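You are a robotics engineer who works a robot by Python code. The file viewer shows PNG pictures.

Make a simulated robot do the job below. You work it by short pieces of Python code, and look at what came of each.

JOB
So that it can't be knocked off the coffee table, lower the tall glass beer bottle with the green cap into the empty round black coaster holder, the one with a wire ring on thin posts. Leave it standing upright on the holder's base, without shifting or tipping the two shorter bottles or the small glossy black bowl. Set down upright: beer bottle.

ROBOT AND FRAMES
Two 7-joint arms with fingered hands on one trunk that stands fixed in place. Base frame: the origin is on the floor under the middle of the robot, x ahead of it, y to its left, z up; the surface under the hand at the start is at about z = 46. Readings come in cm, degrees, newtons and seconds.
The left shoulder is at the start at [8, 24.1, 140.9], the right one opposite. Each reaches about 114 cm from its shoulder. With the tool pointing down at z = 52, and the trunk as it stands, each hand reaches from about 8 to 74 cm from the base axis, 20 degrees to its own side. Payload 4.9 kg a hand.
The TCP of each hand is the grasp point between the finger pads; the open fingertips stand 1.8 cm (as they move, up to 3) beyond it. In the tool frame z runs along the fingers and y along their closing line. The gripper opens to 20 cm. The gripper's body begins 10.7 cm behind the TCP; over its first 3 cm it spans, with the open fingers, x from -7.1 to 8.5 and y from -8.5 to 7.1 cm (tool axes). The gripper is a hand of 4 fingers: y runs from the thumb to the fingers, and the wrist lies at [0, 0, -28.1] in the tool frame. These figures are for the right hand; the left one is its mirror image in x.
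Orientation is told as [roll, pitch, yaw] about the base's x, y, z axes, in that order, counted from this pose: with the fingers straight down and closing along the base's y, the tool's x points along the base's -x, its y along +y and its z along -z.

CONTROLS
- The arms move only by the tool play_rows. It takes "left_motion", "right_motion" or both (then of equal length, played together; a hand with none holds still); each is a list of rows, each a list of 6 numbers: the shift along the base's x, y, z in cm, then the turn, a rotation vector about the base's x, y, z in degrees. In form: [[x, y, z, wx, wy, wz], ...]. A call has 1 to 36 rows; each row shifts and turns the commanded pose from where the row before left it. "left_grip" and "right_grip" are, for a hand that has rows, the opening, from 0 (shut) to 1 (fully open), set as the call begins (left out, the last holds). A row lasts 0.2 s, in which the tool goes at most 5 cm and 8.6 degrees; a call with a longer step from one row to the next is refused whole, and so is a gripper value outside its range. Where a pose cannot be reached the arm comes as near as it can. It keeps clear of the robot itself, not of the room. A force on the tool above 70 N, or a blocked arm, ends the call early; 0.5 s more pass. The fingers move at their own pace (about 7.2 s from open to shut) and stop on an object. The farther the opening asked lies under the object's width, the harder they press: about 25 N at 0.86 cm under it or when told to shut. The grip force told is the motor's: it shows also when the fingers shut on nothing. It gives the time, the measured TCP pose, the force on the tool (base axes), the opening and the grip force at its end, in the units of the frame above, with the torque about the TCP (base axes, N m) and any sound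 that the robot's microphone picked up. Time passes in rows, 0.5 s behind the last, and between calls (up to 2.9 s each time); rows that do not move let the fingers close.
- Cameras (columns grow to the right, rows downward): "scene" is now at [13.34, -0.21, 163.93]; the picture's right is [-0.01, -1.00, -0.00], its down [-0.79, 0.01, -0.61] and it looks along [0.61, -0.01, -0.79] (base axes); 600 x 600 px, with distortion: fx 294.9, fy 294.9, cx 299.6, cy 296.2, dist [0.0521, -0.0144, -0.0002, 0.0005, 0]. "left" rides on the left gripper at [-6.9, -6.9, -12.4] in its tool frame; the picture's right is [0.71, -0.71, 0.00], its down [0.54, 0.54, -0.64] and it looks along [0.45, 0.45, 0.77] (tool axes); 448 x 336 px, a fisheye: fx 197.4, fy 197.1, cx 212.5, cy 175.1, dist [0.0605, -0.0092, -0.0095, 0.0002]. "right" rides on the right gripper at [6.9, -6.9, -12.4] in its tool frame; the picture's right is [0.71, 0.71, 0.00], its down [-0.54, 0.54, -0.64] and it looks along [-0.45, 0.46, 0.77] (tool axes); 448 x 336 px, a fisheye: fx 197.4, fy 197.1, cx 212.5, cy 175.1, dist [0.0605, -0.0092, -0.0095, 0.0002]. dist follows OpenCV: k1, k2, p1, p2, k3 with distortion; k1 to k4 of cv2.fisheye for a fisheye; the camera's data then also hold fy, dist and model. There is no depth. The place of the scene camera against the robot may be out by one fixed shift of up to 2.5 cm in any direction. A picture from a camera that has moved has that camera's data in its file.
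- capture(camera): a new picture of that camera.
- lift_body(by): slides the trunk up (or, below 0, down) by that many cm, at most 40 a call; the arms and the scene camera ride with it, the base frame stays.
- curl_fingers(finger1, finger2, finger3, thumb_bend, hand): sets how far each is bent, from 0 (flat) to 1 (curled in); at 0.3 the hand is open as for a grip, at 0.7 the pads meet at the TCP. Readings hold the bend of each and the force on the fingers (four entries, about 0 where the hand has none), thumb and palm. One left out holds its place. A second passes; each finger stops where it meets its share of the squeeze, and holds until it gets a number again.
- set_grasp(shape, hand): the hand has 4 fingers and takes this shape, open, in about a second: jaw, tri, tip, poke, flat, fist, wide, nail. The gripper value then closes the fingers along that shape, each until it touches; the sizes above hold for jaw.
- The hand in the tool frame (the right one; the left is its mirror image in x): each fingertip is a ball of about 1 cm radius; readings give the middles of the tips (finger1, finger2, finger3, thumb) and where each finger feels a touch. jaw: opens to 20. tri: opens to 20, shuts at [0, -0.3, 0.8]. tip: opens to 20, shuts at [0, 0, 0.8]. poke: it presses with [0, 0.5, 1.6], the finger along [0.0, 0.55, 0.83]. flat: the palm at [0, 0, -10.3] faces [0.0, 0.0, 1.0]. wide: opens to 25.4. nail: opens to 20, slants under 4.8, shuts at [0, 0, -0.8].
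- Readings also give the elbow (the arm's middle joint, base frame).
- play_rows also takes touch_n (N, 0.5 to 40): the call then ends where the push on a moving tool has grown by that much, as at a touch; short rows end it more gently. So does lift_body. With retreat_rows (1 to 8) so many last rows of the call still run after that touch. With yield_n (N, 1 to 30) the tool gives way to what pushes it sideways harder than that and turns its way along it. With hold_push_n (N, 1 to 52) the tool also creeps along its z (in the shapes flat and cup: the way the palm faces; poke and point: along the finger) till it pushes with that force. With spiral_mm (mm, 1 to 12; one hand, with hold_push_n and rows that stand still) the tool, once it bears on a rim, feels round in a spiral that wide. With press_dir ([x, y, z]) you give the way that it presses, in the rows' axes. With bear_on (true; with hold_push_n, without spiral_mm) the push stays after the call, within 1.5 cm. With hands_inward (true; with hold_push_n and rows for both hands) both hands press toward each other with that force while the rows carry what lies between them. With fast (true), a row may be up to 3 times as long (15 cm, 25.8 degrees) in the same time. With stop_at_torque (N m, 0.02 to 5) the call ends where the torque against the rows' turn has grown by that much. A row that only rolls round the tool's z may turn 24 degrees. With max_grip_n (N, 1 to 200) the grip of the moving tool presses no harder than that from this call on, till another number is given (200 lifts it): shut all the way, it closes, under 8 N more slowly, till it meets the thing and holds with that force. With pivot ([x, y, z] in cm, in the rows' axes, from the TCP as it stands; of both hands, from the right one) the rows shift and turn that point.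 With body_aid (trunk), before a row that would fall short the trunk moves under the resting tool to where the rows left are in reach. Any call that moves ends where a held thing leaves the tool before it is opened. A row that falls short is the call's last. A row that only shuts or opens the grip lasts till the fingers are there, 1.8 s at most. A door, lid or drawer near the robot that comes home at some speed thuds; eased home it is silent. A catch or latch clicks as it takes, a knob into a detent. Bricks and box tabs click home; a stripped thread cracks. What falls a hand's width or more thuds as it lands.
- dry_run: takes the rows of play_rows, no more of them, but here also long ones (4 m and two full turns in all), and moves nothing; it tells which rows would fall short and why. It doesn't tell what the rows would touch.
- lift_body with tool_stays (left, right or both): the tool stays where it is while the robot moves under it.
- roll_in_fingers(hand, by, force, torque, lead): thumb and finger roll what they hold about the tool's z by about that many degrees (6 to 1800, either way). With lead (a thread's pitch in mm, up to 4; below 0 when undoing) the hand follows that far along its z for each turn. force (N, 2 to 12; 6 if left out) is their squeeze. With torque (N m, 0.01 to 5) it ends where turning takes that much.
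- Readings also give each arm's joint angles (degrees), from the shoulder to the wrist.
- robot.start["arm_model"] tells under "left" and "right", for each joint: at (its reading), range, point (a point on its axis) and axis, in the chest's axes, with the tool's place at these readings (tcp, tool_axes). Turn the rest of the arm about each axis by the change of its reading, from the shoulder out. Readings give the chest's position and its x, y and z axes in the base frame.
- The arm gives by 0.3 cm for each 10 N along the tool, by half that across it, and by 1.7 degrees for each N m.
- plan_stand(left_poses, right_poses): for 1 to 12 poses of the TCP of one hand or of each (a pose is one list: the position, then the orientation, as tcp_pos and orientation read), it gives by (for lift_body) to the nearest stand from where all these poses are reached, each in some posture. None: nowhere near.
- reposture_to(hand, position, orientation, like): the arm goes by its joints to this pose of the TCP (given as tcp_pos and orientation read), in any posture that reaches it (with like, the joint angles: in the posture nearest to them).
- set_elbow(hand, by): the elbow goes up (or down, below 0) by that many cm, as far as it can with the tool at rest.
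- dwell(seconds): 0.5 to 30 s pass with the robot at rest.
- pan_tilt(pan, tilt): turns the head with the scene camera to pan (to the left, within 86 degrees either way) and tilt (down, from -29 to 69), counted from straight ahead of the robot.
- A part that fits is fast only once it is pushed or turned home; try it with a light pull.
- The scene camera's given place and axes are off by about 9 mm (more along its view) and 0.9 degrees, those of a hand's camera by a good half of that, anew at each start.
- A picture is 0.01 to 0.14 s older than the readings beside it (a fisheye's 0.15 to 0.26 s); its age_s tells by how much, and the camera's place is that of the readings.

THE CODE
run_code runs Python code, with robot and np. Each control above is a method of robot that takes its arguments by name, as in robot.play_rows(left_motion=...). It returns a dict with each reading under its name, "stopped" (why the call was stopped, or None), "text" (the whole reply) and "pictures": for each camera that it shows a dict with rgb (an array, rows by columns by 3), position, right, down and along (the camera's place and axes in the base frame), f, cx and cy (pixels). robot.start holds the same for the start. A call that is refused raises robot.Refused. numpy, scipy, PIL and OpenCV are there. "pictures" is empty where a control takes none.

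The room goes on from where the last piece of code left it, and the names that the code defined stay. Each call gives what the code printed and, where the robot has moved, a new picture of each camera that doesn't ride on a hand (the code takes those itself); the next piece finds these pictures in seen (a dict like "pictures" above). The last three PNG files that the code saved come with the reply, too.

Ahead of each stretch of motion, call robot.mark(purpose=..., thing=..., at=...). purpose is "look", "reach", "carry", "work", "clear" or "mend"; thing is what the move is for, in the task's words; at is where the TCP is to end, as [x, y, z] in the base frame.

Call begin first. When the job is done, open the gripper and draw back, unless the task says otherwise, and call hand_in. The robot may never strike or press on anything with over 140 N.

Request:
begin()

```text
The code runs in /workdir/runs/start0.
clock: 0.0
left_tcp_pos: [49.21, 6.61, 81.37]
left_orientation: [0.0, 0.1, 0.0]
left_contact_force: [0.5, 0.8, 0.1]
left_moment: [0.01, 0.04, 0.01]
left_finger_gap: 19.99
left_finger_force: 0.0
left_shape: jaw
left_bend: [0.3, 0.3, 0.3, 0.3]
left_finger forces: [0.1, 0.0, 0.0, 0.1, 0.0, 0.0]
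left_fingertips: [[-10.98, -0.04, 0.81], [0.04, 10.99, 0.82], [11.01, -0.02, 0.87], [0.07, -10.99, 0.84]]
left_joint angles: [-14.4, 1.4, -8.8, 113.0, 0.2, -114.2, 113.3]
left_elbow: [13.21, 22.03, 96.36]
right_tcp_pos: [59.92, -31.27, 82.59]
right_orientation: [-0.1, 0.0, 0.0]
right_contact_force: [0.3, 0.5, -0.6]
right_moment: [-0.01, -0.03, 0.01]
right_finger_gap: 20.01
right_finger_force: 0.0
right_shape: jaw
right_bend: [0.3, 0.3, 0.3, 0.3]
right_finger forces: [0.1, 0.0, 0.0, 0.1, 0.1, 0.1]
right_fingertips: [[10.92, -0.04, 0.78], [-0.01, 10.86, 0.75], [-10.86, 0.06, 0.8], [0.0, -10.97, 0.78]]
right_joint angles: [4.6, 11.3, 3.7, 102.7, -0.8, -113.9, -98.6]
right_elbow: [20.97, -25.52, 97.84]
trunk travel left (down, up): [-42.7, 41.3]
chest position: [0.47, -0.08, 140.98]
chest axes: [[1.0, 0.0004, -0.0031], [-0.0004, 1.0, 0.0006], [0.0031, -0.0006, 1.0]]
head pan, tilt: [-0.6, 52.0]
at 0 s; pictures: scene
```

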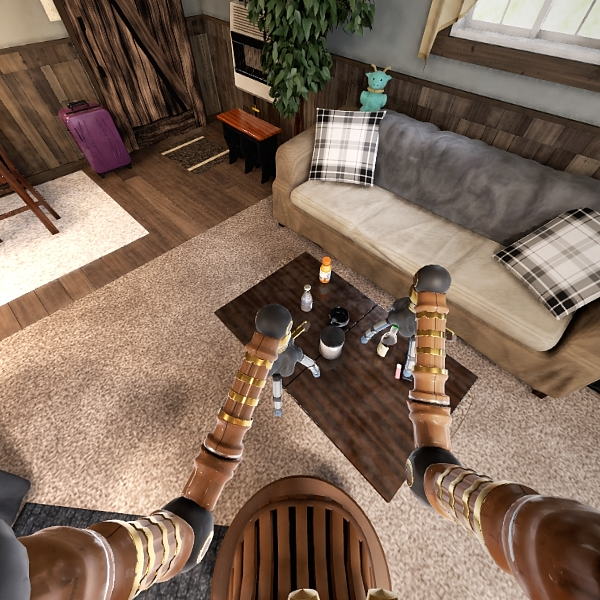

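```python
from PIL import Image
import cv2
print(robot.start.keys())
def save(p,name,box=None,scale=1):
    im=Image.fromarray(p['rgb'])
    if box: im=im.crop(box)
    im=im.resize((int(im.width*scale),int(im.height*scale)),Image.LANCZOS)
    im.save(name)
s0=robot.capture(camera='scene')['pictures']['scene']
print({k:v for k,v in s0.items() if k!='rgb'})
save(s0,'s.png',(270,240,450,420),5)
r0=robot.capture(camera='right')['pictures']['right']
l0=robot.capture(camera='left')['pictures']['left']
print({k:v for k,v in r0.items() if k!='rgb'})
print({k:v for k,v in l0.items() if k!='rgb'})
save(r0,'r.png',None,2);save(l0,'l.png',None,2)
print(robot.start['arm_model'])
```

```text
dict_keys(['stopped', 'text', 'clock', 'left_tcp_pos', 'left_orientation', 'left_contact_force', 'left_moment', 'left_finger_gap', 'left_finger_force', 'left_shape', 'left_bend', 'left_finger forces', 'left_fingertips', 'left_joint angles', 'left_elbow', 'right_tcp_pos', 'right_orientation', 'right_contact_force', 'right_moment', 'right_finger_gap', 'right_finger_force', 'right_shape', 'right_bend', 'right_finger forces', 'right_fingertips', 'right_joint angles', 'right_elbow', 'trunk travel left (down, up)', 'chest position', 'chest axes', 'head pan, tilt', 'pictures', 'arm_model'])
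{'position': array([ 13.34,  -0.21, 163.93]), 'right': array([-1.030e-02, -9.999e-01, -6.000e-04]), 'down': array([-0.7904,  0.0085, -0.6126]), 'along': array([ 0.6126, -0.0058, -0.7904]), 'f': 294.9, 'cx': 299.6, 'cy': 296.2, 'fy': 294.9, 'dist': array([ 0.0521, -0.0144, -0.0002,  0.0005,  0.    ]), 'model': 'radial', 'age_s': 0.041}
{'position': array([ 53.2 , -38.26,  95.09]), 'right': array([-0.7062,  0.708 ,  0.0022]), 'down': array([0.5437, 0.5402, 0.6423]), 'along': array([ 0.4536,  0.4548, -0.7665]), 'f': 197.4, 'cx': 212.5, 'cy': 175.1, 'fy': 197.1, 'dist': array([ 0.0605, -0.0092, -0.0095,  0.0002]), 'model': 'fisheye', 'age_s': 0.182}
{'position': array([56.11, -0.26, 93.67]), 'right': array([-0.7072, -0.707 , -0.0016]), 'down': array([-0.5422,  0.5408,  0.6431]), 'along': array([-0.4537,  0.4557, -0.7658]), 'f': 197.4, 'cx': 212.5, 'cy': 175.1, 'fy': 197.1, 'dist': array([ 0.0605, -0.0092, -0.0095,  0.0002]), 'model': 'fisheye', 'age_s': 0.233}
{'left': {'at': [-14.39, 1.36, -8.79, 113.02, 0.17, -114.24, 113.28], 'range': [[-107.0, 107.0], [-66.0, 124.0], [-147.0, 147.0], [2.0, 147.0], [-164.0, 164.0], [-115.0, 115.0], [-172.0, 172.0]], 'point': [[7.53, 24.19, 11.05], [7.56, 24.18, 0.02], [7.91, 24.1, -13.39], [12.53, 22.26, -44.57], [25.16, 16.85, -42.85], [48.61, 6.75, -31.2], [48.65, 6.75, -38.2]], 'axis': [[-0.0031, 0.0006, 1.0], [-0.2485, -0.9686, -0.0002], [-0.026, 0.0065, 0.9996], [-0.3936, -0.9193, -0.0043], [-0.8356, 0.3597, -0.4152], [-0.3948, -0.9188, -0.0015], [-0.0053, 0.0006, 1.0]], 'slides': [False, False, False, False, False, False, False], 'tcp': [48.76, 6.73, -59.27], 'tool_axes': [[-1.0, -0.0004, -0.0053], [-0.0004, 1.0, -0.0007], [0.0053, -0.0006, -1.0]]}, 'right': {'at': [4.64, 11.32, 3.72, 102.7, -0.78, -113.88, -98.62], 'range': [[-107.0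, 107.0], [-66.0, 124.0], [-147.0, 147.0], [2.0, 147.0], [-164.0, 164.0], [-115.0, 115.0], [-172.0, 172.0]], 'point': [[7.53, -24.0, 11.08], [7.56, -24.01, 0.05], [10.23, -24.23, -13.09], [20.46, -25.34, -42.95], [34.06, -27.34, -41.31], [59.38, -31.17, -29.82], [59.42, -31.18, -36.82]], 'axis': [[0.0031, -0.0006, -1.0], [-0.0808, -0.9967, 0.0004], [0.1987, -0.0165, -0.9799], [-0.1441, -0.9895, -0.0126], [0.902, -0.1366, 0.4095], [-0.1496, -0.9887, -0.0001], [0.0051, -0.0006, -1.0]], 'slides': [False, False, False, False, False, False, False], 'tcp': [59.52, -31.19, -57.89], 'tool_axes': [[-1.0, -0.0003, -0.0051], [-0.0003, 1.0, -0.0006], [0.0051, -0.0006, -1.0]]}}
at 0 s; pictures: s.png, r.png, l.png
```

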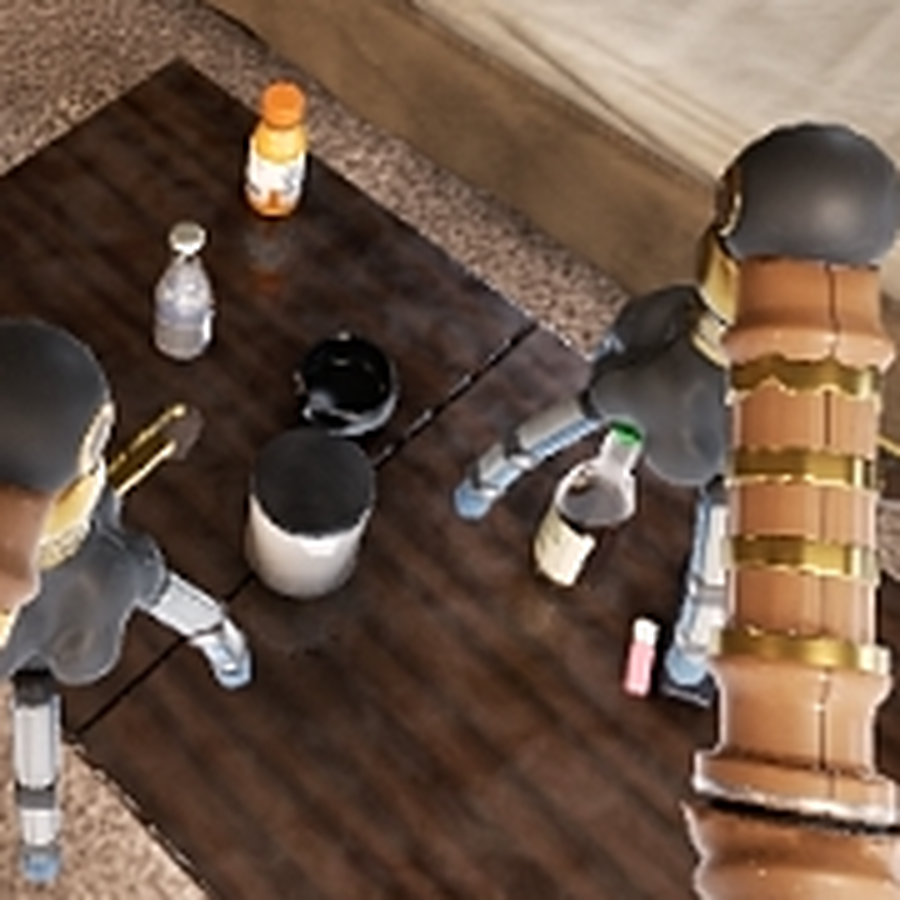

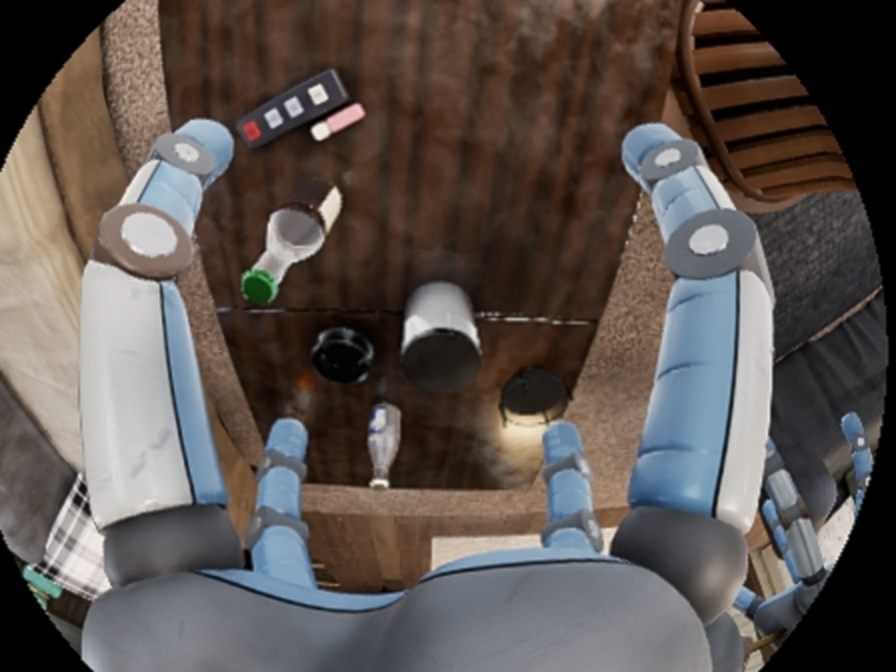

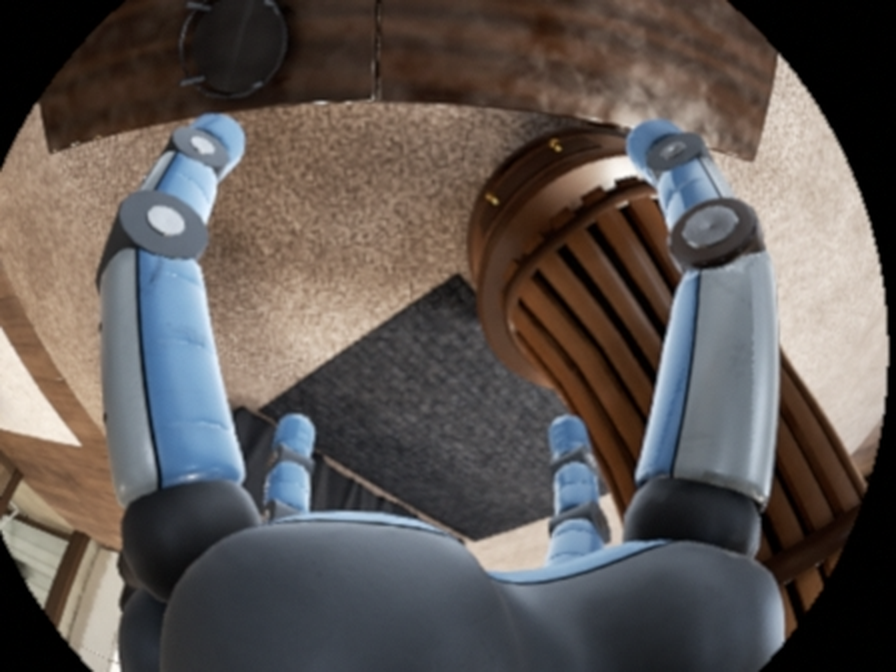

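```python
def K(p): return np.array([[p['f'],0,p['cx']],[0,p.get('fy',p['f']),p['cy']],[0,0,1.]])
def Rm(p): return np.array([p['right'],p['down'],p['along']]).T
def ray(p,u,v):
    pt=np.array([[[u,v]]],float)
    if p['model']=='fisheye':
        xd=(u-p['cx'])/p['f'];yd=(v-p['cy'])/p['fy'];td=np.hypot(xd,yd);k=p['dist'];t=td
        for i in range(30):
            t=td/(1+k[0]*t**2+k[1]*t**4+k[2]*t**6+k[3]*t**8)
        d=np.array([np.sin(t)*xd/td,np.sin(t)*yd/td,np.cos(t)])
    else:
        x,y=cv2.undistortPoints(pt,K(p),np.array(p['dist']))[0,0];d=np.array([x,y,1.])
    d=Rm(p)@d
    return np.array(p['position'],float),d/np.linalg.norm(d)
def onz(p,u,v,z):
    o,d=ray(p,u,v);return o+d*(z-o[2])/d[2]
def proj(p,P):
    P=np.atleast_2d(np.array(P,float));c=(P-p['position'])@Rm(p)
    if p['model']=='fisheye':
        r=np.hypot(c[:,0],c[:,1]);t=np.arctan2(r,c[:,2]);k=p['dist']
        td=t*(1+k[0]*t**2+k[1]*t**4+k[2]*t**6+k[3]*t**8)
        return np.c_[p['cx']+p['f']*td*c[:,0]/r,p['cy']+p['fy']*td*c[:,1]/r]
    return cv2.projectPoints(c,np.zeros(3),np.zeros(3),K(p),np.array(p['dist']))[0][:,0]
def tri(obs):
    A=np.zeros((3,3));b=np.zeros(3);rs=[ray(*o) for o in obs]
    for o,d in rs:
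        M=np.eye(3)-np.outer(d,d);A+=M;b+=M@o
    P=np.linalg.solve(A,b)
    return P,[np.linalg.norm(np.cross(P-o,d)) for o,d in rs]
def save(p,name,box=None,scale=1,gamma=1,pts=None):
    a=p['rgb'].astype(float)/255
    a=(a**gamma*255).astype(np.uint8)
    im=Image.fromarray(a)
    if box is None: box=(0,0,im.width,im.height)
    im=im.crop(box)
    im=np.array(im.resize((int(im.width*scale),int(im.height*scale)),Image.BICUBIC))
    if pts is not None:
        for q in proj(p,pts):
            cv2.circle(im,(int(round((q[0]+.5-box[0])*scale-.5)),int(round((q[1]+.5-box[1])*scale-.5))),1,(0,255,0),-1)
    Image.fromarray(im).save(name)
print('cap',tri([(s0,270+625/5-.5,240+433/5-.5),(r0,259/2-.5,287/2-.5)]))
print('small bottle cap',tri([(s0,270+187/5-.5,240+236/5-.5),(r0,379/2-.5,484/2-.5)]))
print('can top',tri([(s0,270+312/5-.5,240+481/5-.5),(r0,441/2-.5,360/2-.5)]))
print('bowl',tri([(s0,270+347/5-.5,240+382/5-.5),(r0,342/2-.5,356/2-.5)]))
print('pink',tri([(s0,270+646/5-.5,240+630/5-.5),(r0,320/2-.5,131/2-.5)]))
print('holder',tri([(l0,240/2-.5,42/2-.5),(r0,534/2-.5,392/2-.5)]))
save(r0,'r.png',(100,60,200,160),9,0.7)
save(r0,'r2.png',(230,165,310,235),11,0.6)
save(l0,'l.png',(75,0,160,65),10,0.6)
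```

```text
cap (array([ 73.19504858, -36.8192633 ,  68.41765017]), [np.float64(0.4481613133176959), np.float64(0.448161313317707)])
small bottle cap (array([97.77770228, -4.30088341, 61.94967811]), [np.float64(0.03334115406708114), np.float64(0.03334115406707726)])
can top (array([ 74.70068457, -14.0320508 ,  58.16903082]), [np.float64(0.03964927300799119), np.float64(0.039649273008030825)])
bowl (array([ 90.70633119, -19.36977757,  48.68038439]), [np.float64(0.0478699201027611), np.float64(0.047869920102762836)])
pink (array([ 66.41170608, -42.222912  ,  47.47543741]), [np.float64(0.05500969419661426), np.float64(0.055009694196629114)])
holder (array([74.46463534, 10.63425231, 46.97691372]), [np.float64(0.31520267996167556), np.float64(0.31520267996166895)])
at 0 s; pictures: r.png, r2.png, l.png
```

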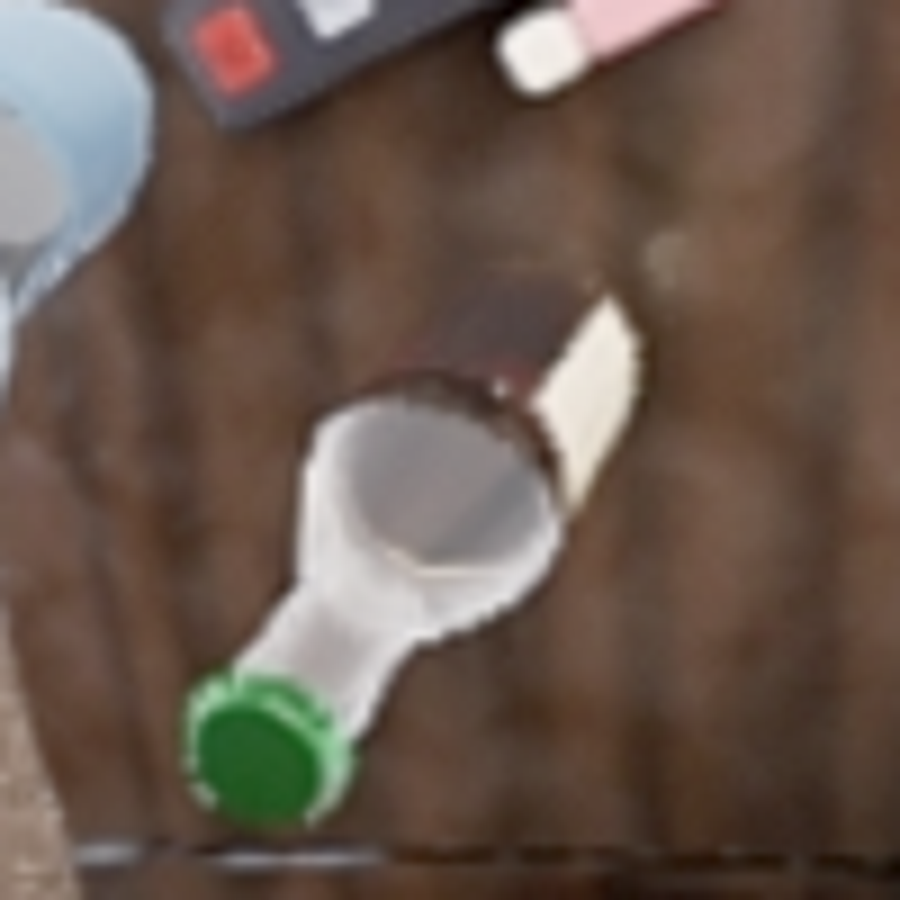

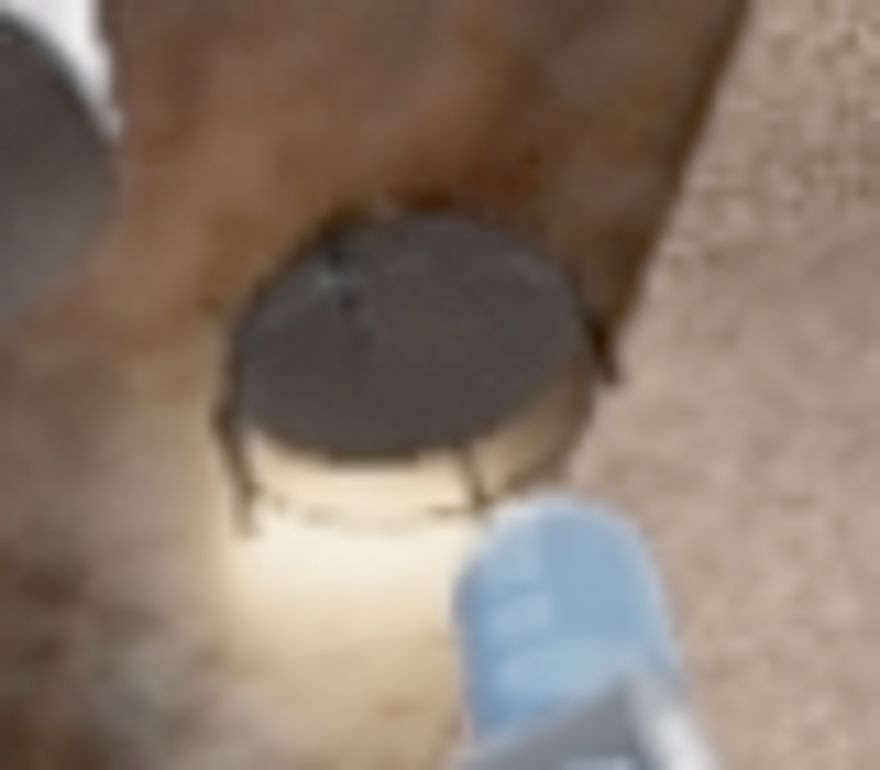

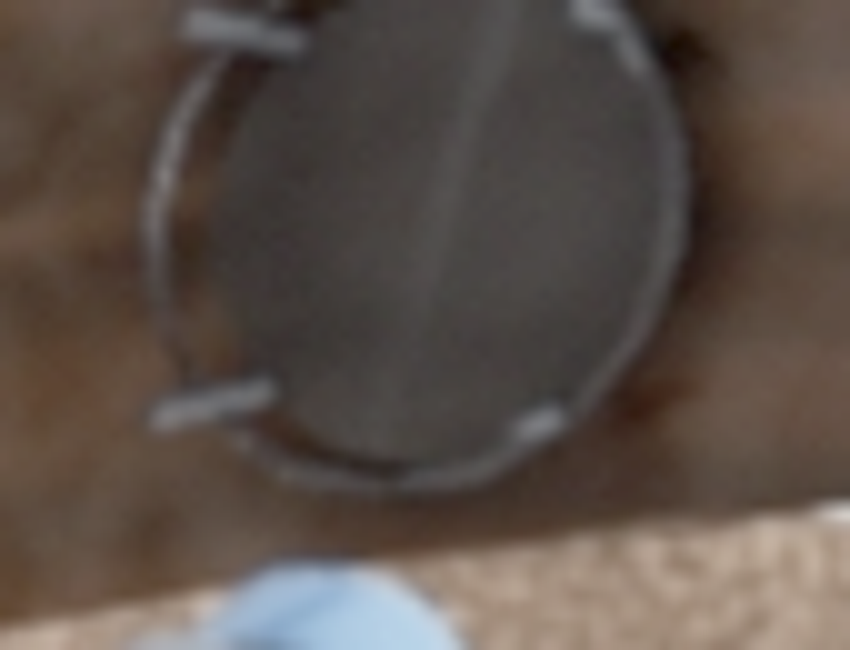

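```python
from scipy.optimize import least_squares
def px(box,sc,x,y): return (box[0]+(x+.5)/sc-.5,box[1]+(y+.5)/sc-.5)
L=lambda x,y:px((75,0),10,x,y); R2=lambda x,y:px((230,165),11,x,y); R1=lambda x,y:px((100,60),9,x,y); S=lambda x,y:px((270,240),5,x,y)
lt=[L(188,25),L(155,420),L(522,432),L(580,12)]
rt=[R2(245,530),R2(485,525),R2(612,380),R2(355,330)]
for a,b in zip(lt,rt): print(tri([(l0,*a),(r0,*b)]))
def circ(P):
    A=np.c_[2*P[:,0],2*P[:,1],np.ones(len(P))];b=P[:,0]**2+P[:,1]**2
    x=np.linalg.lstsq(A,b,rcond=None)[0];return x[0],x[1],np.sqrt(x[2]+x[0]**2+x[1]**2)
lring=[L(215,65),L(175,130),L(155,220),L(163,320),L(240,440),L(310,475),L(400,485),L(480,470),L(600,395),L(655,310),L(680,200),L(662,100),L(630,40)]
lbase=[L(210,230),L(225,150),L(280,70),L(225,330),L(280,410),L(350,450),L(420,455)]
rbase=[R2(238,380),R2(260,430),R2(320,458),R2(390,462),R2(460,445),R2(530,405),R2(580,345),R2(575,280),R2(520,230),R2(440,210),R2(360,225),R2(270,290)]
for z in [46,47,48,49,50,51]:
    print(z,'lring',np.round(circ(np.array([onz(l0,*q,z) for q in lring])),2),'lbase',np.round(circ(np.array([onz(l0,*q,z) for q in lbase])),2),'rbase',np.round(circ(np.array([onz(r0,*q,z) for q in rbase])),2))
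# bottle
for z in [66,67,68,69,70,71]:
    print(z,onz(r0,*R1(258,762),z),onz(s0,*S(626,431),z))
print(onz(r0,*R1(530,355),46),onz(s0,*S(565,555),46))
# table seam ends / corners
print('seam near',tri([(l0,378/2-.5,98/2-.5),(r0,596/2-.5,322/2-.5),(s0,*S(70,738))]))
print('seam far',tri([(r0,215/2-.5,311/2-.5),(s0,*S(535,325))]))
```

```text
(array([81.01680698,  9.70155582, 51.21314949]), [np.float64(0.5593623509799073), np.float64(0.5593623509798771)])
(array([76.75562953, 17.93327815, 49.37429237]), [np.float64(0.2060903452659376), np.float64(0.20609034526593614)])
(array([68.68404153, 12.34436415, 51.47847906]), [np.float64(0.5126085402400686), np.float64(0.5126085402400864)])
(array([73.32958154,  4.85113245, 51.13662559]), [np.float64(0.40819190513472003), np.float64(0.4081919051347262)])
46 lring [75.43 11.63  6.67] lbase [74.93 11.58  5.59] rbase [75.3  11.96  5.96]
47 lring [75.03 11.38  6.53] lbase [74.53 11.33  5.47] rbase [74.85 10.94  5.84]
48 lring [74.62 11.13  6.39] lbase [74.14 11.09  5.35] rbase [74.4   9.91  5.72]
49 lring [74.21 10.88  6.25] lbase [73.75 10.84  5.24] rbase [73.95  8.89  5.6 ]
50 lring [73.81 10.63  6.11] lbase [73.35 10.59  5.12] rbase [73.5   7.87  5.48]
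51 lring [73.4  10.38  5.97] lbase [72.96 10.34  5.  ] rbase [73.05  6.84  5.35]
66 [ 75.92926604 -36.78325109  66.        ] [ 74.32589368 -37.66586773  66.        ]
67 [ 75.14792311 -36.83401592  67.        ] [ 73.70314382 -37.2833918   67.        ]
68 [ 74.36658017 -36.88478075  68.        ] [ 73.08039396 -36.90091587  68.        ]
69 [ 73.58523723 -36.93554558  69.        ] [ 72.4576441  -36.51843995  69.        ]
70 [ 72.8038943  -36.98631041  70.        ] [ 71.83489425 -36.13596402  70.        ]
71 [ 72.02255136 -37.03707524  71.        ] [ 71.21214439 -35.75348809  71.        ]
[ 73.94656094 -37.0381996   46.        ] [ 74.03955107 -37.2988147   46.        ]
seam near (array([58.0863697 ,  5.88395998, 46.01164005]), [np.float64(0.42799895332097754), np.float64(0.5272407818856626), np.float64(0.11017560780388362)])
seam far (array([ 99.08874575, -39.0657379 ,  46.66148329]), [np.float64(0.4454621511892456), np.float64(0.4454621511892494)])
at 0 s; pictures: none, as the robot has not moved
```

```python
def ring(c,r,z,n=60):
    t=np.linspace(0,2*np.pi,n,endpoint=False);return np.c_[c[0]+r*np.cos(t),c[1]+r*np.sin(t),np.full(n,z)]
B=(73.9,-36.95)
prof=[(46,3.0),(57.5,3.0),(63,1.4),(68.6,1.4)]
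pts=np.vstack([ring(B,r,z) for z,r in prof])
save(r0,'r.png',(100,60,200,160),9,0.7,pts)
save(s0,'s.png',(365,315,415,365),18,0.7,pts)
print(robot.plan_stand(right_poses=[[73.9,-37,65,0,0,0],[73.9,-37,83,0,0,0],[74.5,11,83,0,0,0],[74.5,11,65,0,0,0]])['text'])
print(robot.dry_run(right_motion=[[14,-5.7,0,0,0,0]],left_motion=[[-3,32,8,0,0,0]])['text'])
```

```text
by: -30.0
every row is in reach
left fingertips at the last pose, as now bent (base frame): [[57.2, 38.7, 88.6], [46.2, 49.7, 88.6], [35.2, 38.7, 88.6], [46.2, 27.7, 88.6]]
right fingertips at the last pose, as now bent (base frame): [[63.0, -36.9, 81.9], [73.9, -26.0, 81.9], [84.8, -36.9, 81.9], [74.0, -47.9, 81.9]]
at 0 s; pictures: scene, r.png, s.png
```

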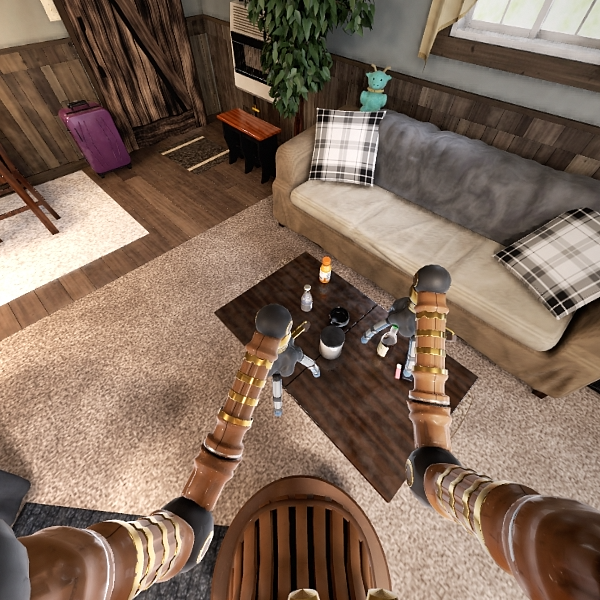

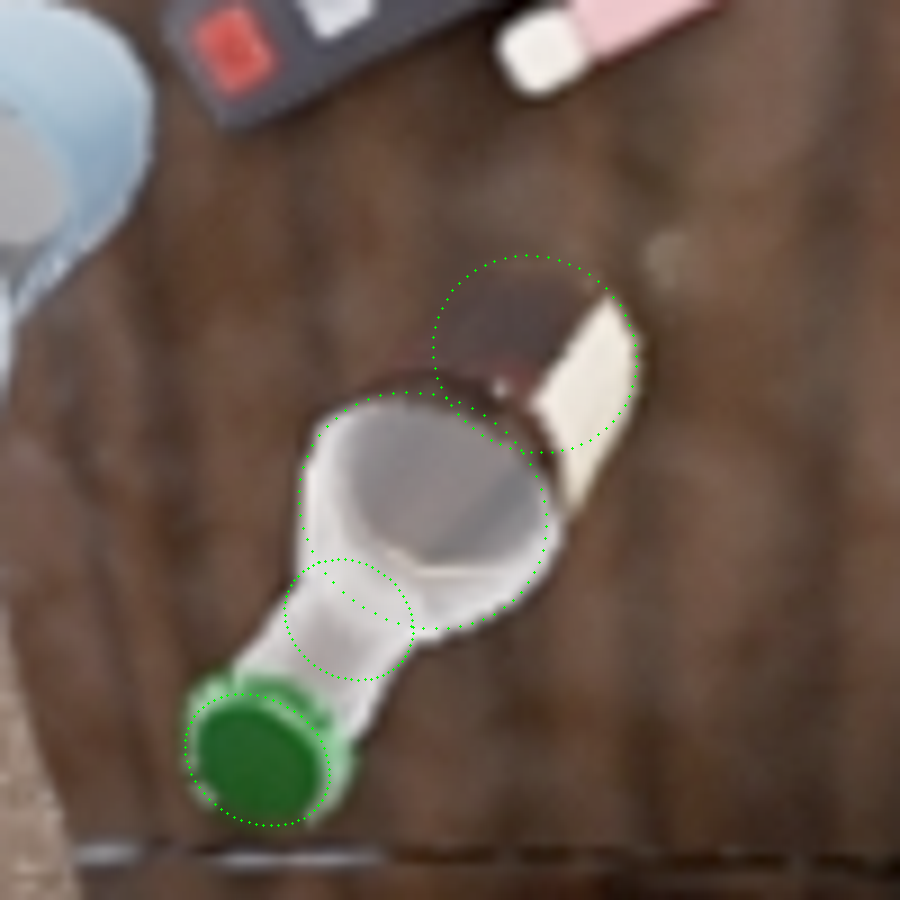

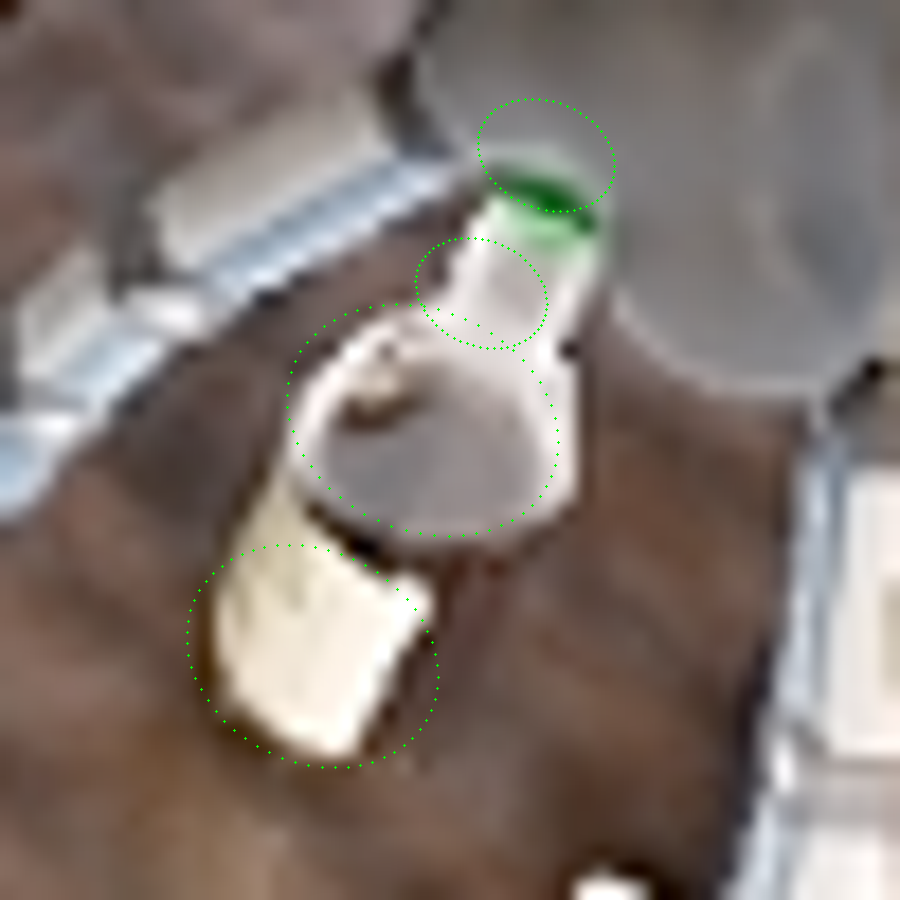

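```python
from scipy.spatial.transform import Rotation as Rot
AM=robot.start['arm_model']
def fk(hand,q):
    m=AM[hand];R=np.eye(3);t=np.zeros(3);P=[]
    for i in range(7):
        a=np.array(m['axis'][i]);a=a/np.linalg.norm(a);p=np.array(m['point'][i])
        P.append(R@p+t)
        Ri=Rot.from_rotvec(a*np.radians(q[i]-m['at'][i])).as_matrix()
        t=t+R@(p-Ri@p);R=R@Ri
    return R@np.array(m['tcp'])+t,R@np.array(m['tool_axes']).T,np.array(P)
R0=np.diag([-1,1,-1.])
def ik(hand,P,cz,q0=None,Rt=R0):
    m=AM[hand];q0=np.array(m['at'] if q0 is None else q0,float);C=np.array([0.47,-0.08,cz])
    rg=np.array(m['range'])
    def f(q):
        p,R,_=fk(hand,q);return np.r_[p+C-P,30*Rot.from_matrix(R@Rt.T).as_rotvec(),0.002*(q-q0)]
    s=least_squares(f,np.clip(q0,rg[:,0]+.01,rg[:,1]-.01),bounds=(rg[:,0],rg[:,1]))
    return s.x,np.linalg.norm(s.fun[:6]),fk(hand,s.x)[2]+C
np.set_printoptions(precision=2,suppress=True,linewidth=150)
for dz in [0,-10,-15,-20,-30]:
    print(dz)
    for P in [[73.9,-37,65],[73.9,-37,83],[74.5,11,83],[74.5,11,66]]:
        q,e,J=ik('right',np.array(P),141+dz);print('  ',P,q.round(0),round(e,2),J[3])
for P in [[73.9,-37,65],[73.9,-37,83],[74.5,11,83],[74.5,11,66]]:
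    print(P,robot.plan_stand(right_poses=[P+[0,0,0]])['text'])
print(robot.dry_run(right_motion=[[14,-5.7,0,0,0,0],[0,0,-17,0,0,0],[0,0,32,0,0,0],[0.6,48,0,0,0,0],[0,0,-16,0,0,0],[0,0,-5,0,0,0],[0,0,-5,0,0,0],[0,0,-5,0,0,0]],left_motion=[[-3,32,8,0,0,0]]+[[0]*6]*7)['text'])
```

```text
0
   [73.9, -37, 65] [   9.   32.    4.   46.   -2.  -78. -102.] 0.0 [ 35.2  -28.87 105.61]
   [73.9, -37, 83] [   9.   30.    4.   74.   -2. -105. -102.] 0.0 [ 33.86 -28.31 104.55]
   [74.5, 11, 83] [-28.  43.   1.  52.  -1. -95. -62.] 0.0 [ 37.74  -8.24 111.33]
   [74.5, 11, 66] [-28.  52.   2.  11.  -2. -61. -62.] 1.76 [ 41.57  -6.39 116.99]
-10
   [73.9, -37, 65] [   9.   29.    4.   65.   -2.  -94. -102.] 0.0 [ 33.35 -28.29  94.2 ]
   [73.9, -37, 83] [  -6.   36.   27.   83.  -17. -115. -113.] 0.0 [ 37.52 -22.68  97.2 ]
   [74.5, 11, 83] [ -28.   45.    1.   63.   -1. -108.  -63.] 0.0 [ 38.51  -7.72 102.4 ]
   [74.5, 11, 66] [-28.  45.   1.  39.  -1. -84. -63.] 0.0 [ 38.46  -7.83 102.29]
-15
   [73.9, -37, 65] [   9.   30.    4.   71.   -2. -101. -102.] 0.0 [ 33.52 -28.27  89.31]
   [73.9, -37, 83] [ -19.   45.   48.   86.  -36. -115. -126.] 0.0 [ 41.06 -16.15  96.67]
   [74.5, 11, 83] [ -29.   47.    2.   66.   -1. -113.  -63.] 0.0 [39.32 -7.15 98.64]
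   [74.5, 11, 66] [-28.  43.   1.  49.  -1. -92. -62.] 0.0 [37.8  -8.21 96.41]
-20
   [73.9, -37, 65] [   9.   31.    4.   76.   -2. -107. -102.] 0.0 [ 34.18 -28.36  84.79]
   [73.9, -37, 83] [ -23.   53.   56.   88.  -47. -115. -133.] 0.0 [ 43.68 -12.8   96.17]
   [74.5, 11, 83] [ -12.   53.  -30.   68.   26. -115.  -47.] 0.0 [ 44.62 -14.11  97.  ]
   [74.5, 11, 66] [-28.  43.   1.  56.  -1. -99. -62.] 0.0 [37.81 -8.19 91.43]
-30
   [73.9, -37, 65] [ -13.   40.   39.   84.  -26. -115. -120.] 0.0 [ 39.11 -19.32  78.98]
   [73.9, -37, 83] [ -26.   67.   62.   89.  -64. -115. -142.] 0.0 [47.39 -9.28 95.27]
   [74.5, 11, 83] [  -3.   67.  -50.   70.   51. -115.  -35.] 0.0 [ 50.02 -18.91  95.98]
   [74.5, 11, 66] [ -29.   46.    1.   65.   -1. -111.  -63.] 0.0 [38.97 -7.4  83.1 ]
[73.9, -37, 65] by: -30.0
[73.9, -37, 83] by: -20.0
[74.5, 11, 83] by: -20.0
[74.5, 11, 66] by: -40.0
right hand would fall short: row 8 (row 8: the arm is stretched; short by 3.1 cm and 0.0 degrees; the last pose is in reach with the trunk moved by -5.0 cm; with body_aid the robot looks for a place from which the rows are in reach)
left fingertips at the last pose, as now bent (base frame): [[57.2, 38.7, 88.6], [46.2, 49.7, 88.6], [35.2, 38.7, 88.6], [46.2, 27.7, 88.6]]
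right fingertips at the last pose, as now bent (base frame): [[63.6, 11.1, 65.9], [74.5, 22.0, 65.9], [85.4, 11.1, 65.9], [74.6, 0.1, 65.9]]
at 0 s; pictures: scene
```

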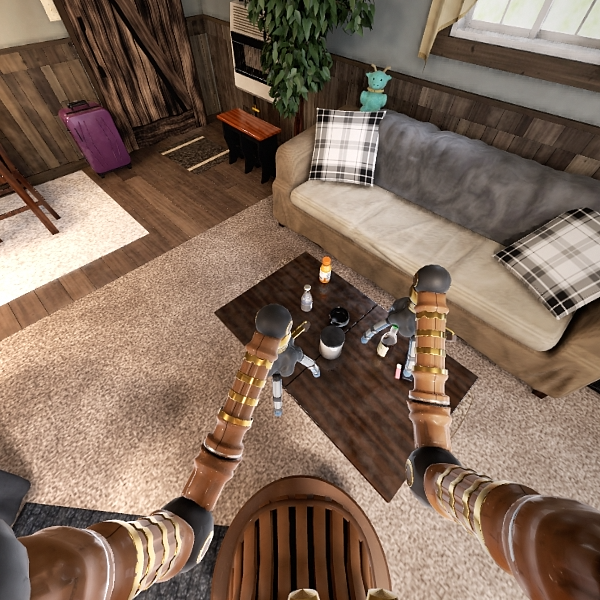

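```python
def ease(d,n,w=(0,0,0)):
    s=(1-np.cos(np.linspace(0,np.pi,n+1)))/2;ds=np.diff(s)
    return [list(map(float,np.r_[np.array(d)*k,np.array(w)*k])) for k in ds]
def show(r,h='right'):
    print('stopped',r['stopped'],'t',r['clock'])
    for k in ['tcp_pos','orientation','contact_force','moment','finger_gap','finger_force','finger forces','fingertips','joint angles']: print(' ',k,r.get(h+'_'+k))
robot.mark(purpose='reach',thing='beer bottle',at=[73.9,-37.0,82.6])
r=robot.play_rows(right_motion=ease([14,-5.7,0],12),left_motion=ease([1.5,29,0],12),right_grip=0.45)
show(r)
r1=robot.capture(camera='right')['pictures']['right']
s1=robot.capture(camera='scene')['pictures']['scene']
save(r1,'r.png',None,2,0.8,pts)
H=(74.5,11.1)
hp=np.vstack([ring(H,5.8,46.7),ring(H,6.2,49.5)])
save(s1,'s.png',(245,315,305,375),15,0.6,hp)
```

```text
stopped None t 3.5
  tcp_pos [73.88, -36.78, 82.65]
  orientation [-0.1, 0.0, 0.0]
  contact_force [0.5, 0.0, 1.1]
  moment [0.02, 0.0, 0.01]
  finger_gap 9.0
  finger_force 0.1
  finger forces [0.0, 0.0, 0.1, 0.0, 0.1, 0.0]
  fingertips [[5.34, -0.01, 0.72], [0.05, 5.35, 0.74], [-5.4, 0.0, 0.81], [0.05, -5.33, 0.81]]
  joint angles [8.6, 29.9, 3.7, 75.4, -1.9, -105.1, -102.3]
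at 4 s; pictures: scene, r.png, s.png
```

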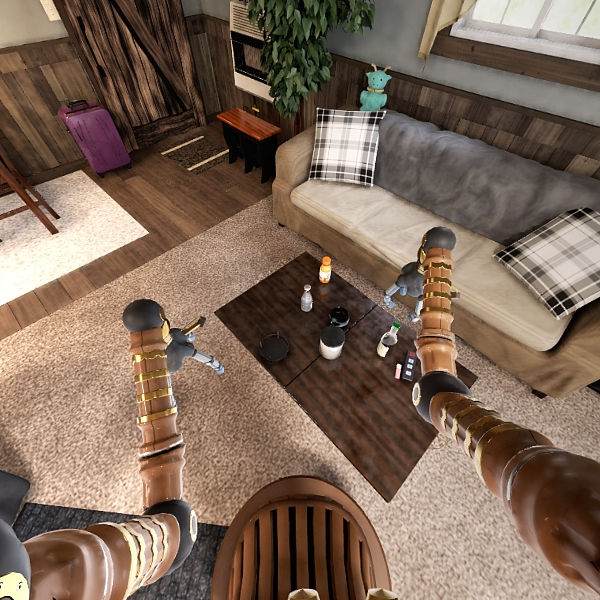

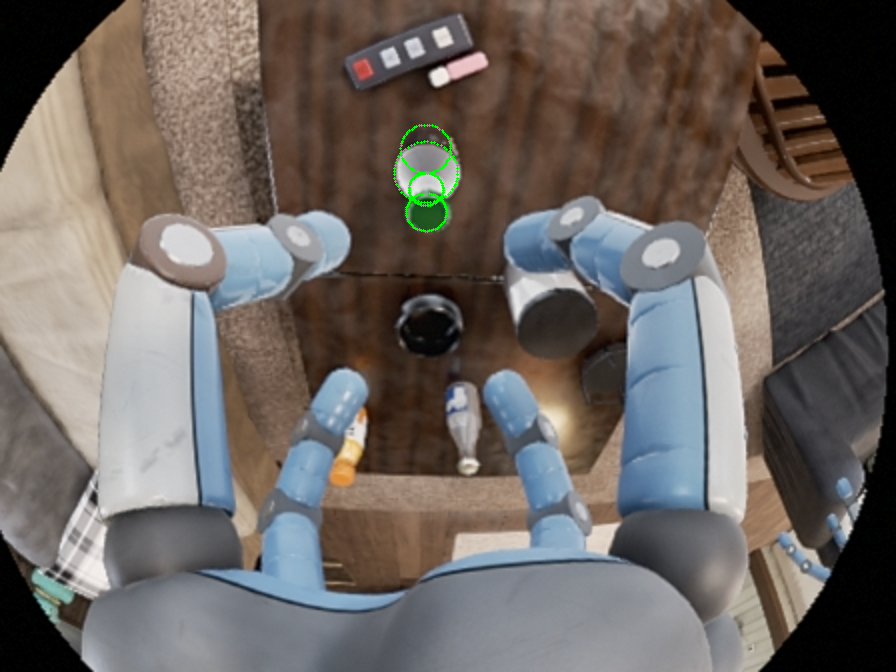

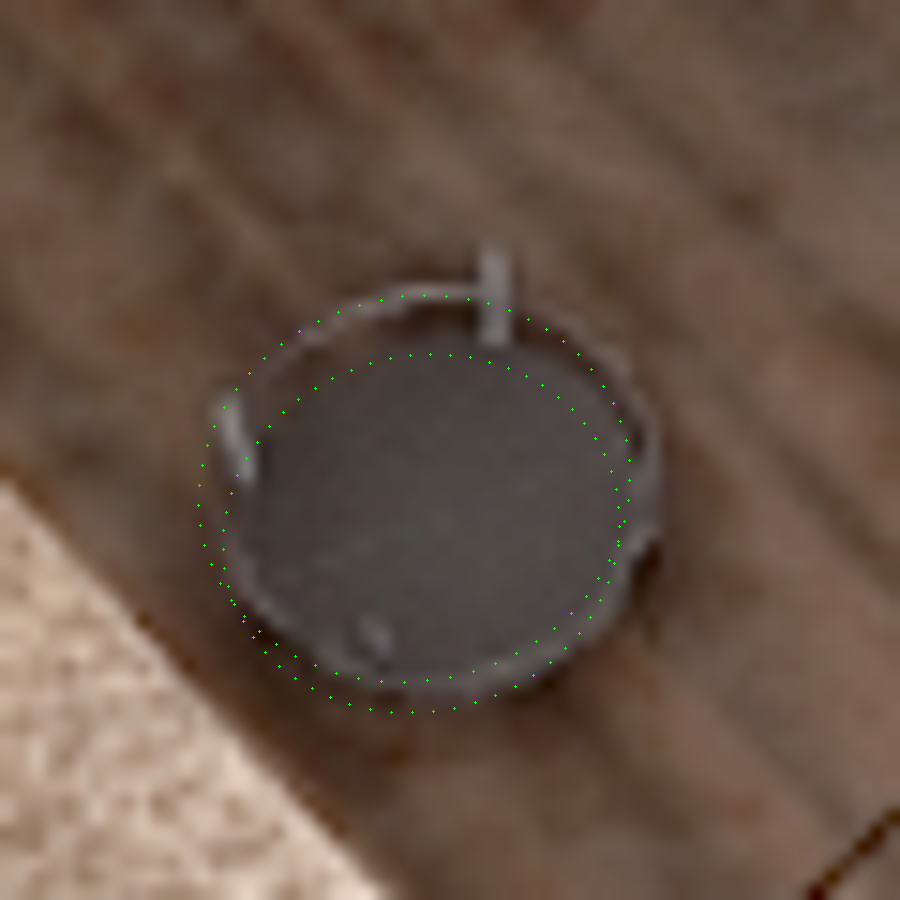

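```python
robot.mark(purpose='reach',thing='beer bottle',at=[73.9,-36.8,72.6])
r=robot.lift_body(by=-10)
show(r)
r2=robot.capture(camera='right')['pictures']['right']
s2=robot.capture(camera='scene')['pictures']['scene']
def capc(p):
    a=p['rgb'].astype(int);m=(a[...,1]>a[...,0]+25)&(a[...,1]>a[...,2]+25)
    n,lab,st,c=cv2.connectedComponentsWithStats(m.astype(np.uint8))
    q=proj(p,[[73.9,-36.9,68.4]])[0];i=1+np.argmin(np.linalg.norm(c[1:]-q,axis=1));return c[i],st[i]
for p in (r0,r1,r2): print(capc(p))
print(tri([(p,*capc(p)[0]) for p in (r0,r1,r2)]))
save(r2,'r.png',None,2,0.8)
save(r2,'r2.png',(150,60,280,210),6,0.7,pts)
save(s2,'s.png',(370,295,430,355),15,0.7)
```

```text
stopped None t 5.3
  tcp_pos [73.83, -36.79, 72.54]
  orientation [-0.1, 0.0, 0.0]
  contact_force [-0.4, 1.2, 0.9]
  moment [-0.02, 0.02, 0.02]
  finger_gap 9.0
  finger_force 0.2
  finger forces [0.0, 0.0, 0.0, 0.1, 0.1, 0.0]
  fingertips [[5.34, -0.01, 0.72], [0.05, 5.35, 0.74], [-5.4, 0.0, 0.81], [0.05, -5.33, 0.81]]
  joint angles [8.0, 29.9, 4.6, 75.3, -2.3, -105.1, -102.6]
(array([129.12, 142.27]), array([121, 135,  18,  16, 224], dtype=int32))
(array([213.89, 104.86]), array([203,  95,  22,  20, 333], dtype=int32))
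(array([213.49, 140.04]), array([198, 126,  32,  29, 678], dtype=int32))
(array([ 73.69, -36.91,  68.39]), [np.float64(0.08328843632582734), np.float64(0.044423567489484325), np.float64(0.04736430839484069)])
at 5 s; pictures: scene, r.png, r2.png, s.png
```

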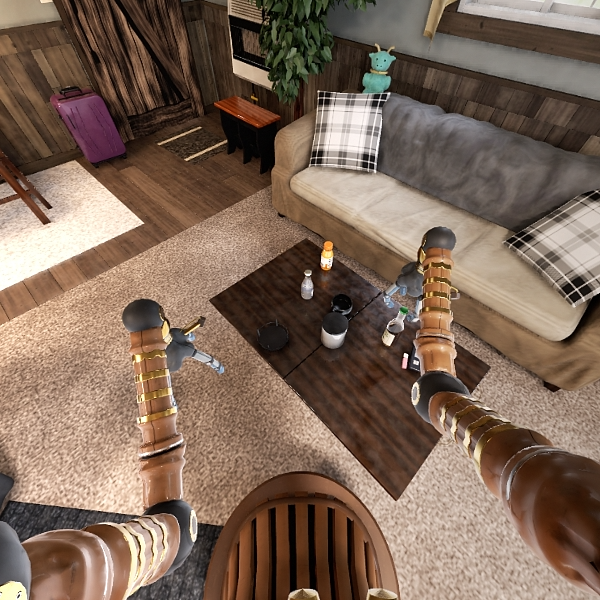

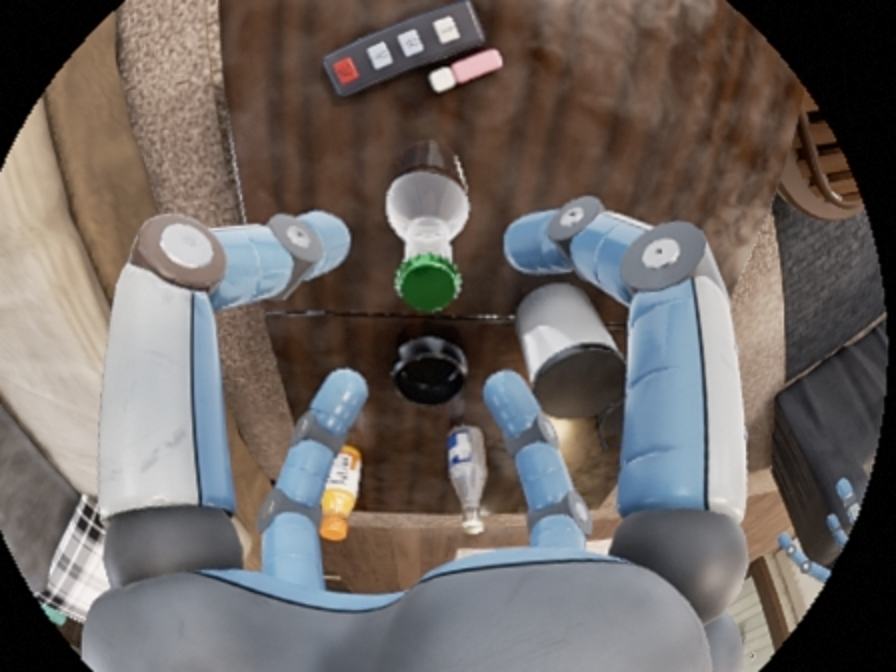

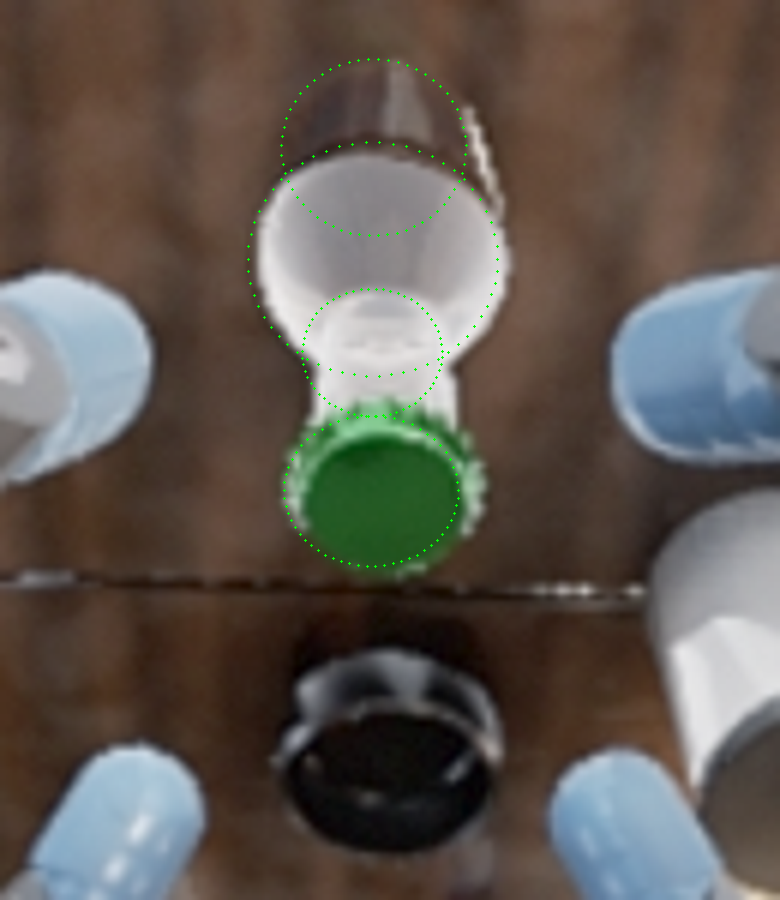

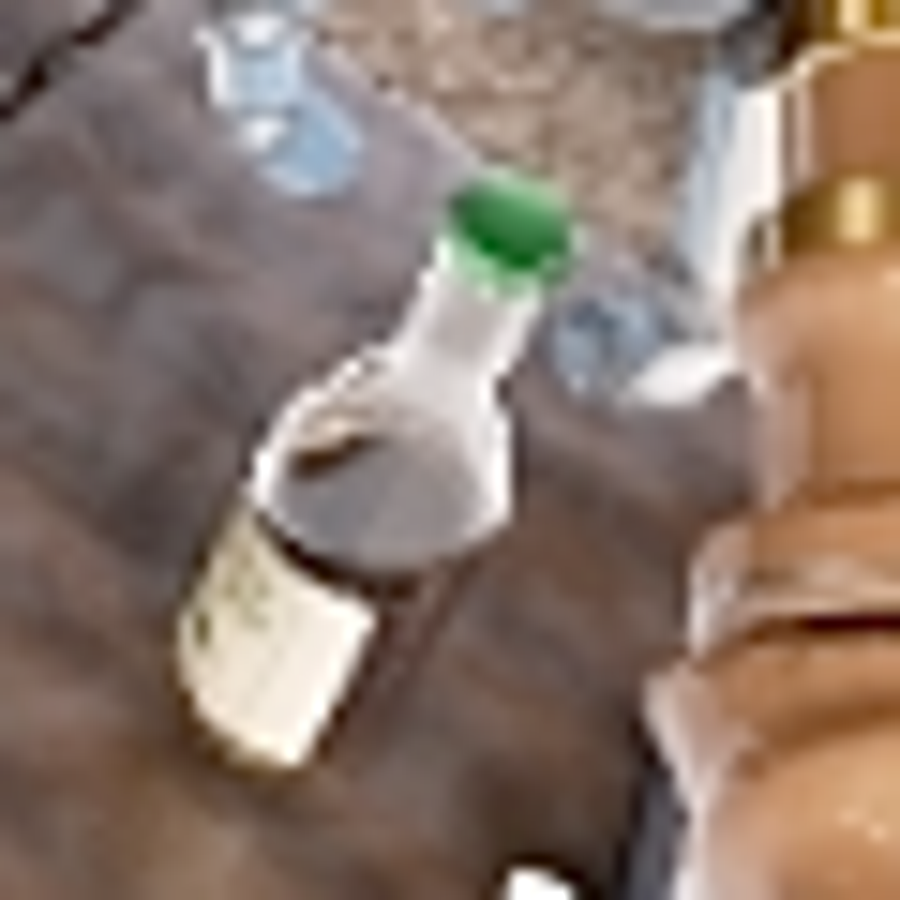

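```python
def tips(r,h='right'):
    R=Rot.from_euler('xyz',r[h+'_orientation'],degrees=True).as_matrix()@R0
    return np.array(r[h+'_tcp_pos'])+np.array(r[h+'_fingertips'])@R.T
def ball(p,c,rad=1.0):
    d=c-p['position'];d/=np.linalg.norm(d);a=np.cross(d,[0,0,1.]);a/=np.linalg.norm(a);b=np.cross(d,a)
    t=np.linspace(0,2*np.pi,40);return c+rad*(np.outer(np.cos(t),a)+np.outer(np.sin(t),b))
T=tips(r)
save(r2,'r2.png',(130,90,300,230),5.5,0.8,np.vstack([ball(r2,c) for c in T]))
save(s2,'s.png',(370,280,430,340),15,0.7,np.vstack([ball(s2,c) for c in T]+[ring((73.69,-36.91),1.55,68.3)]))
```

```text
at 5 s; pictures: r2.png, s.png
```

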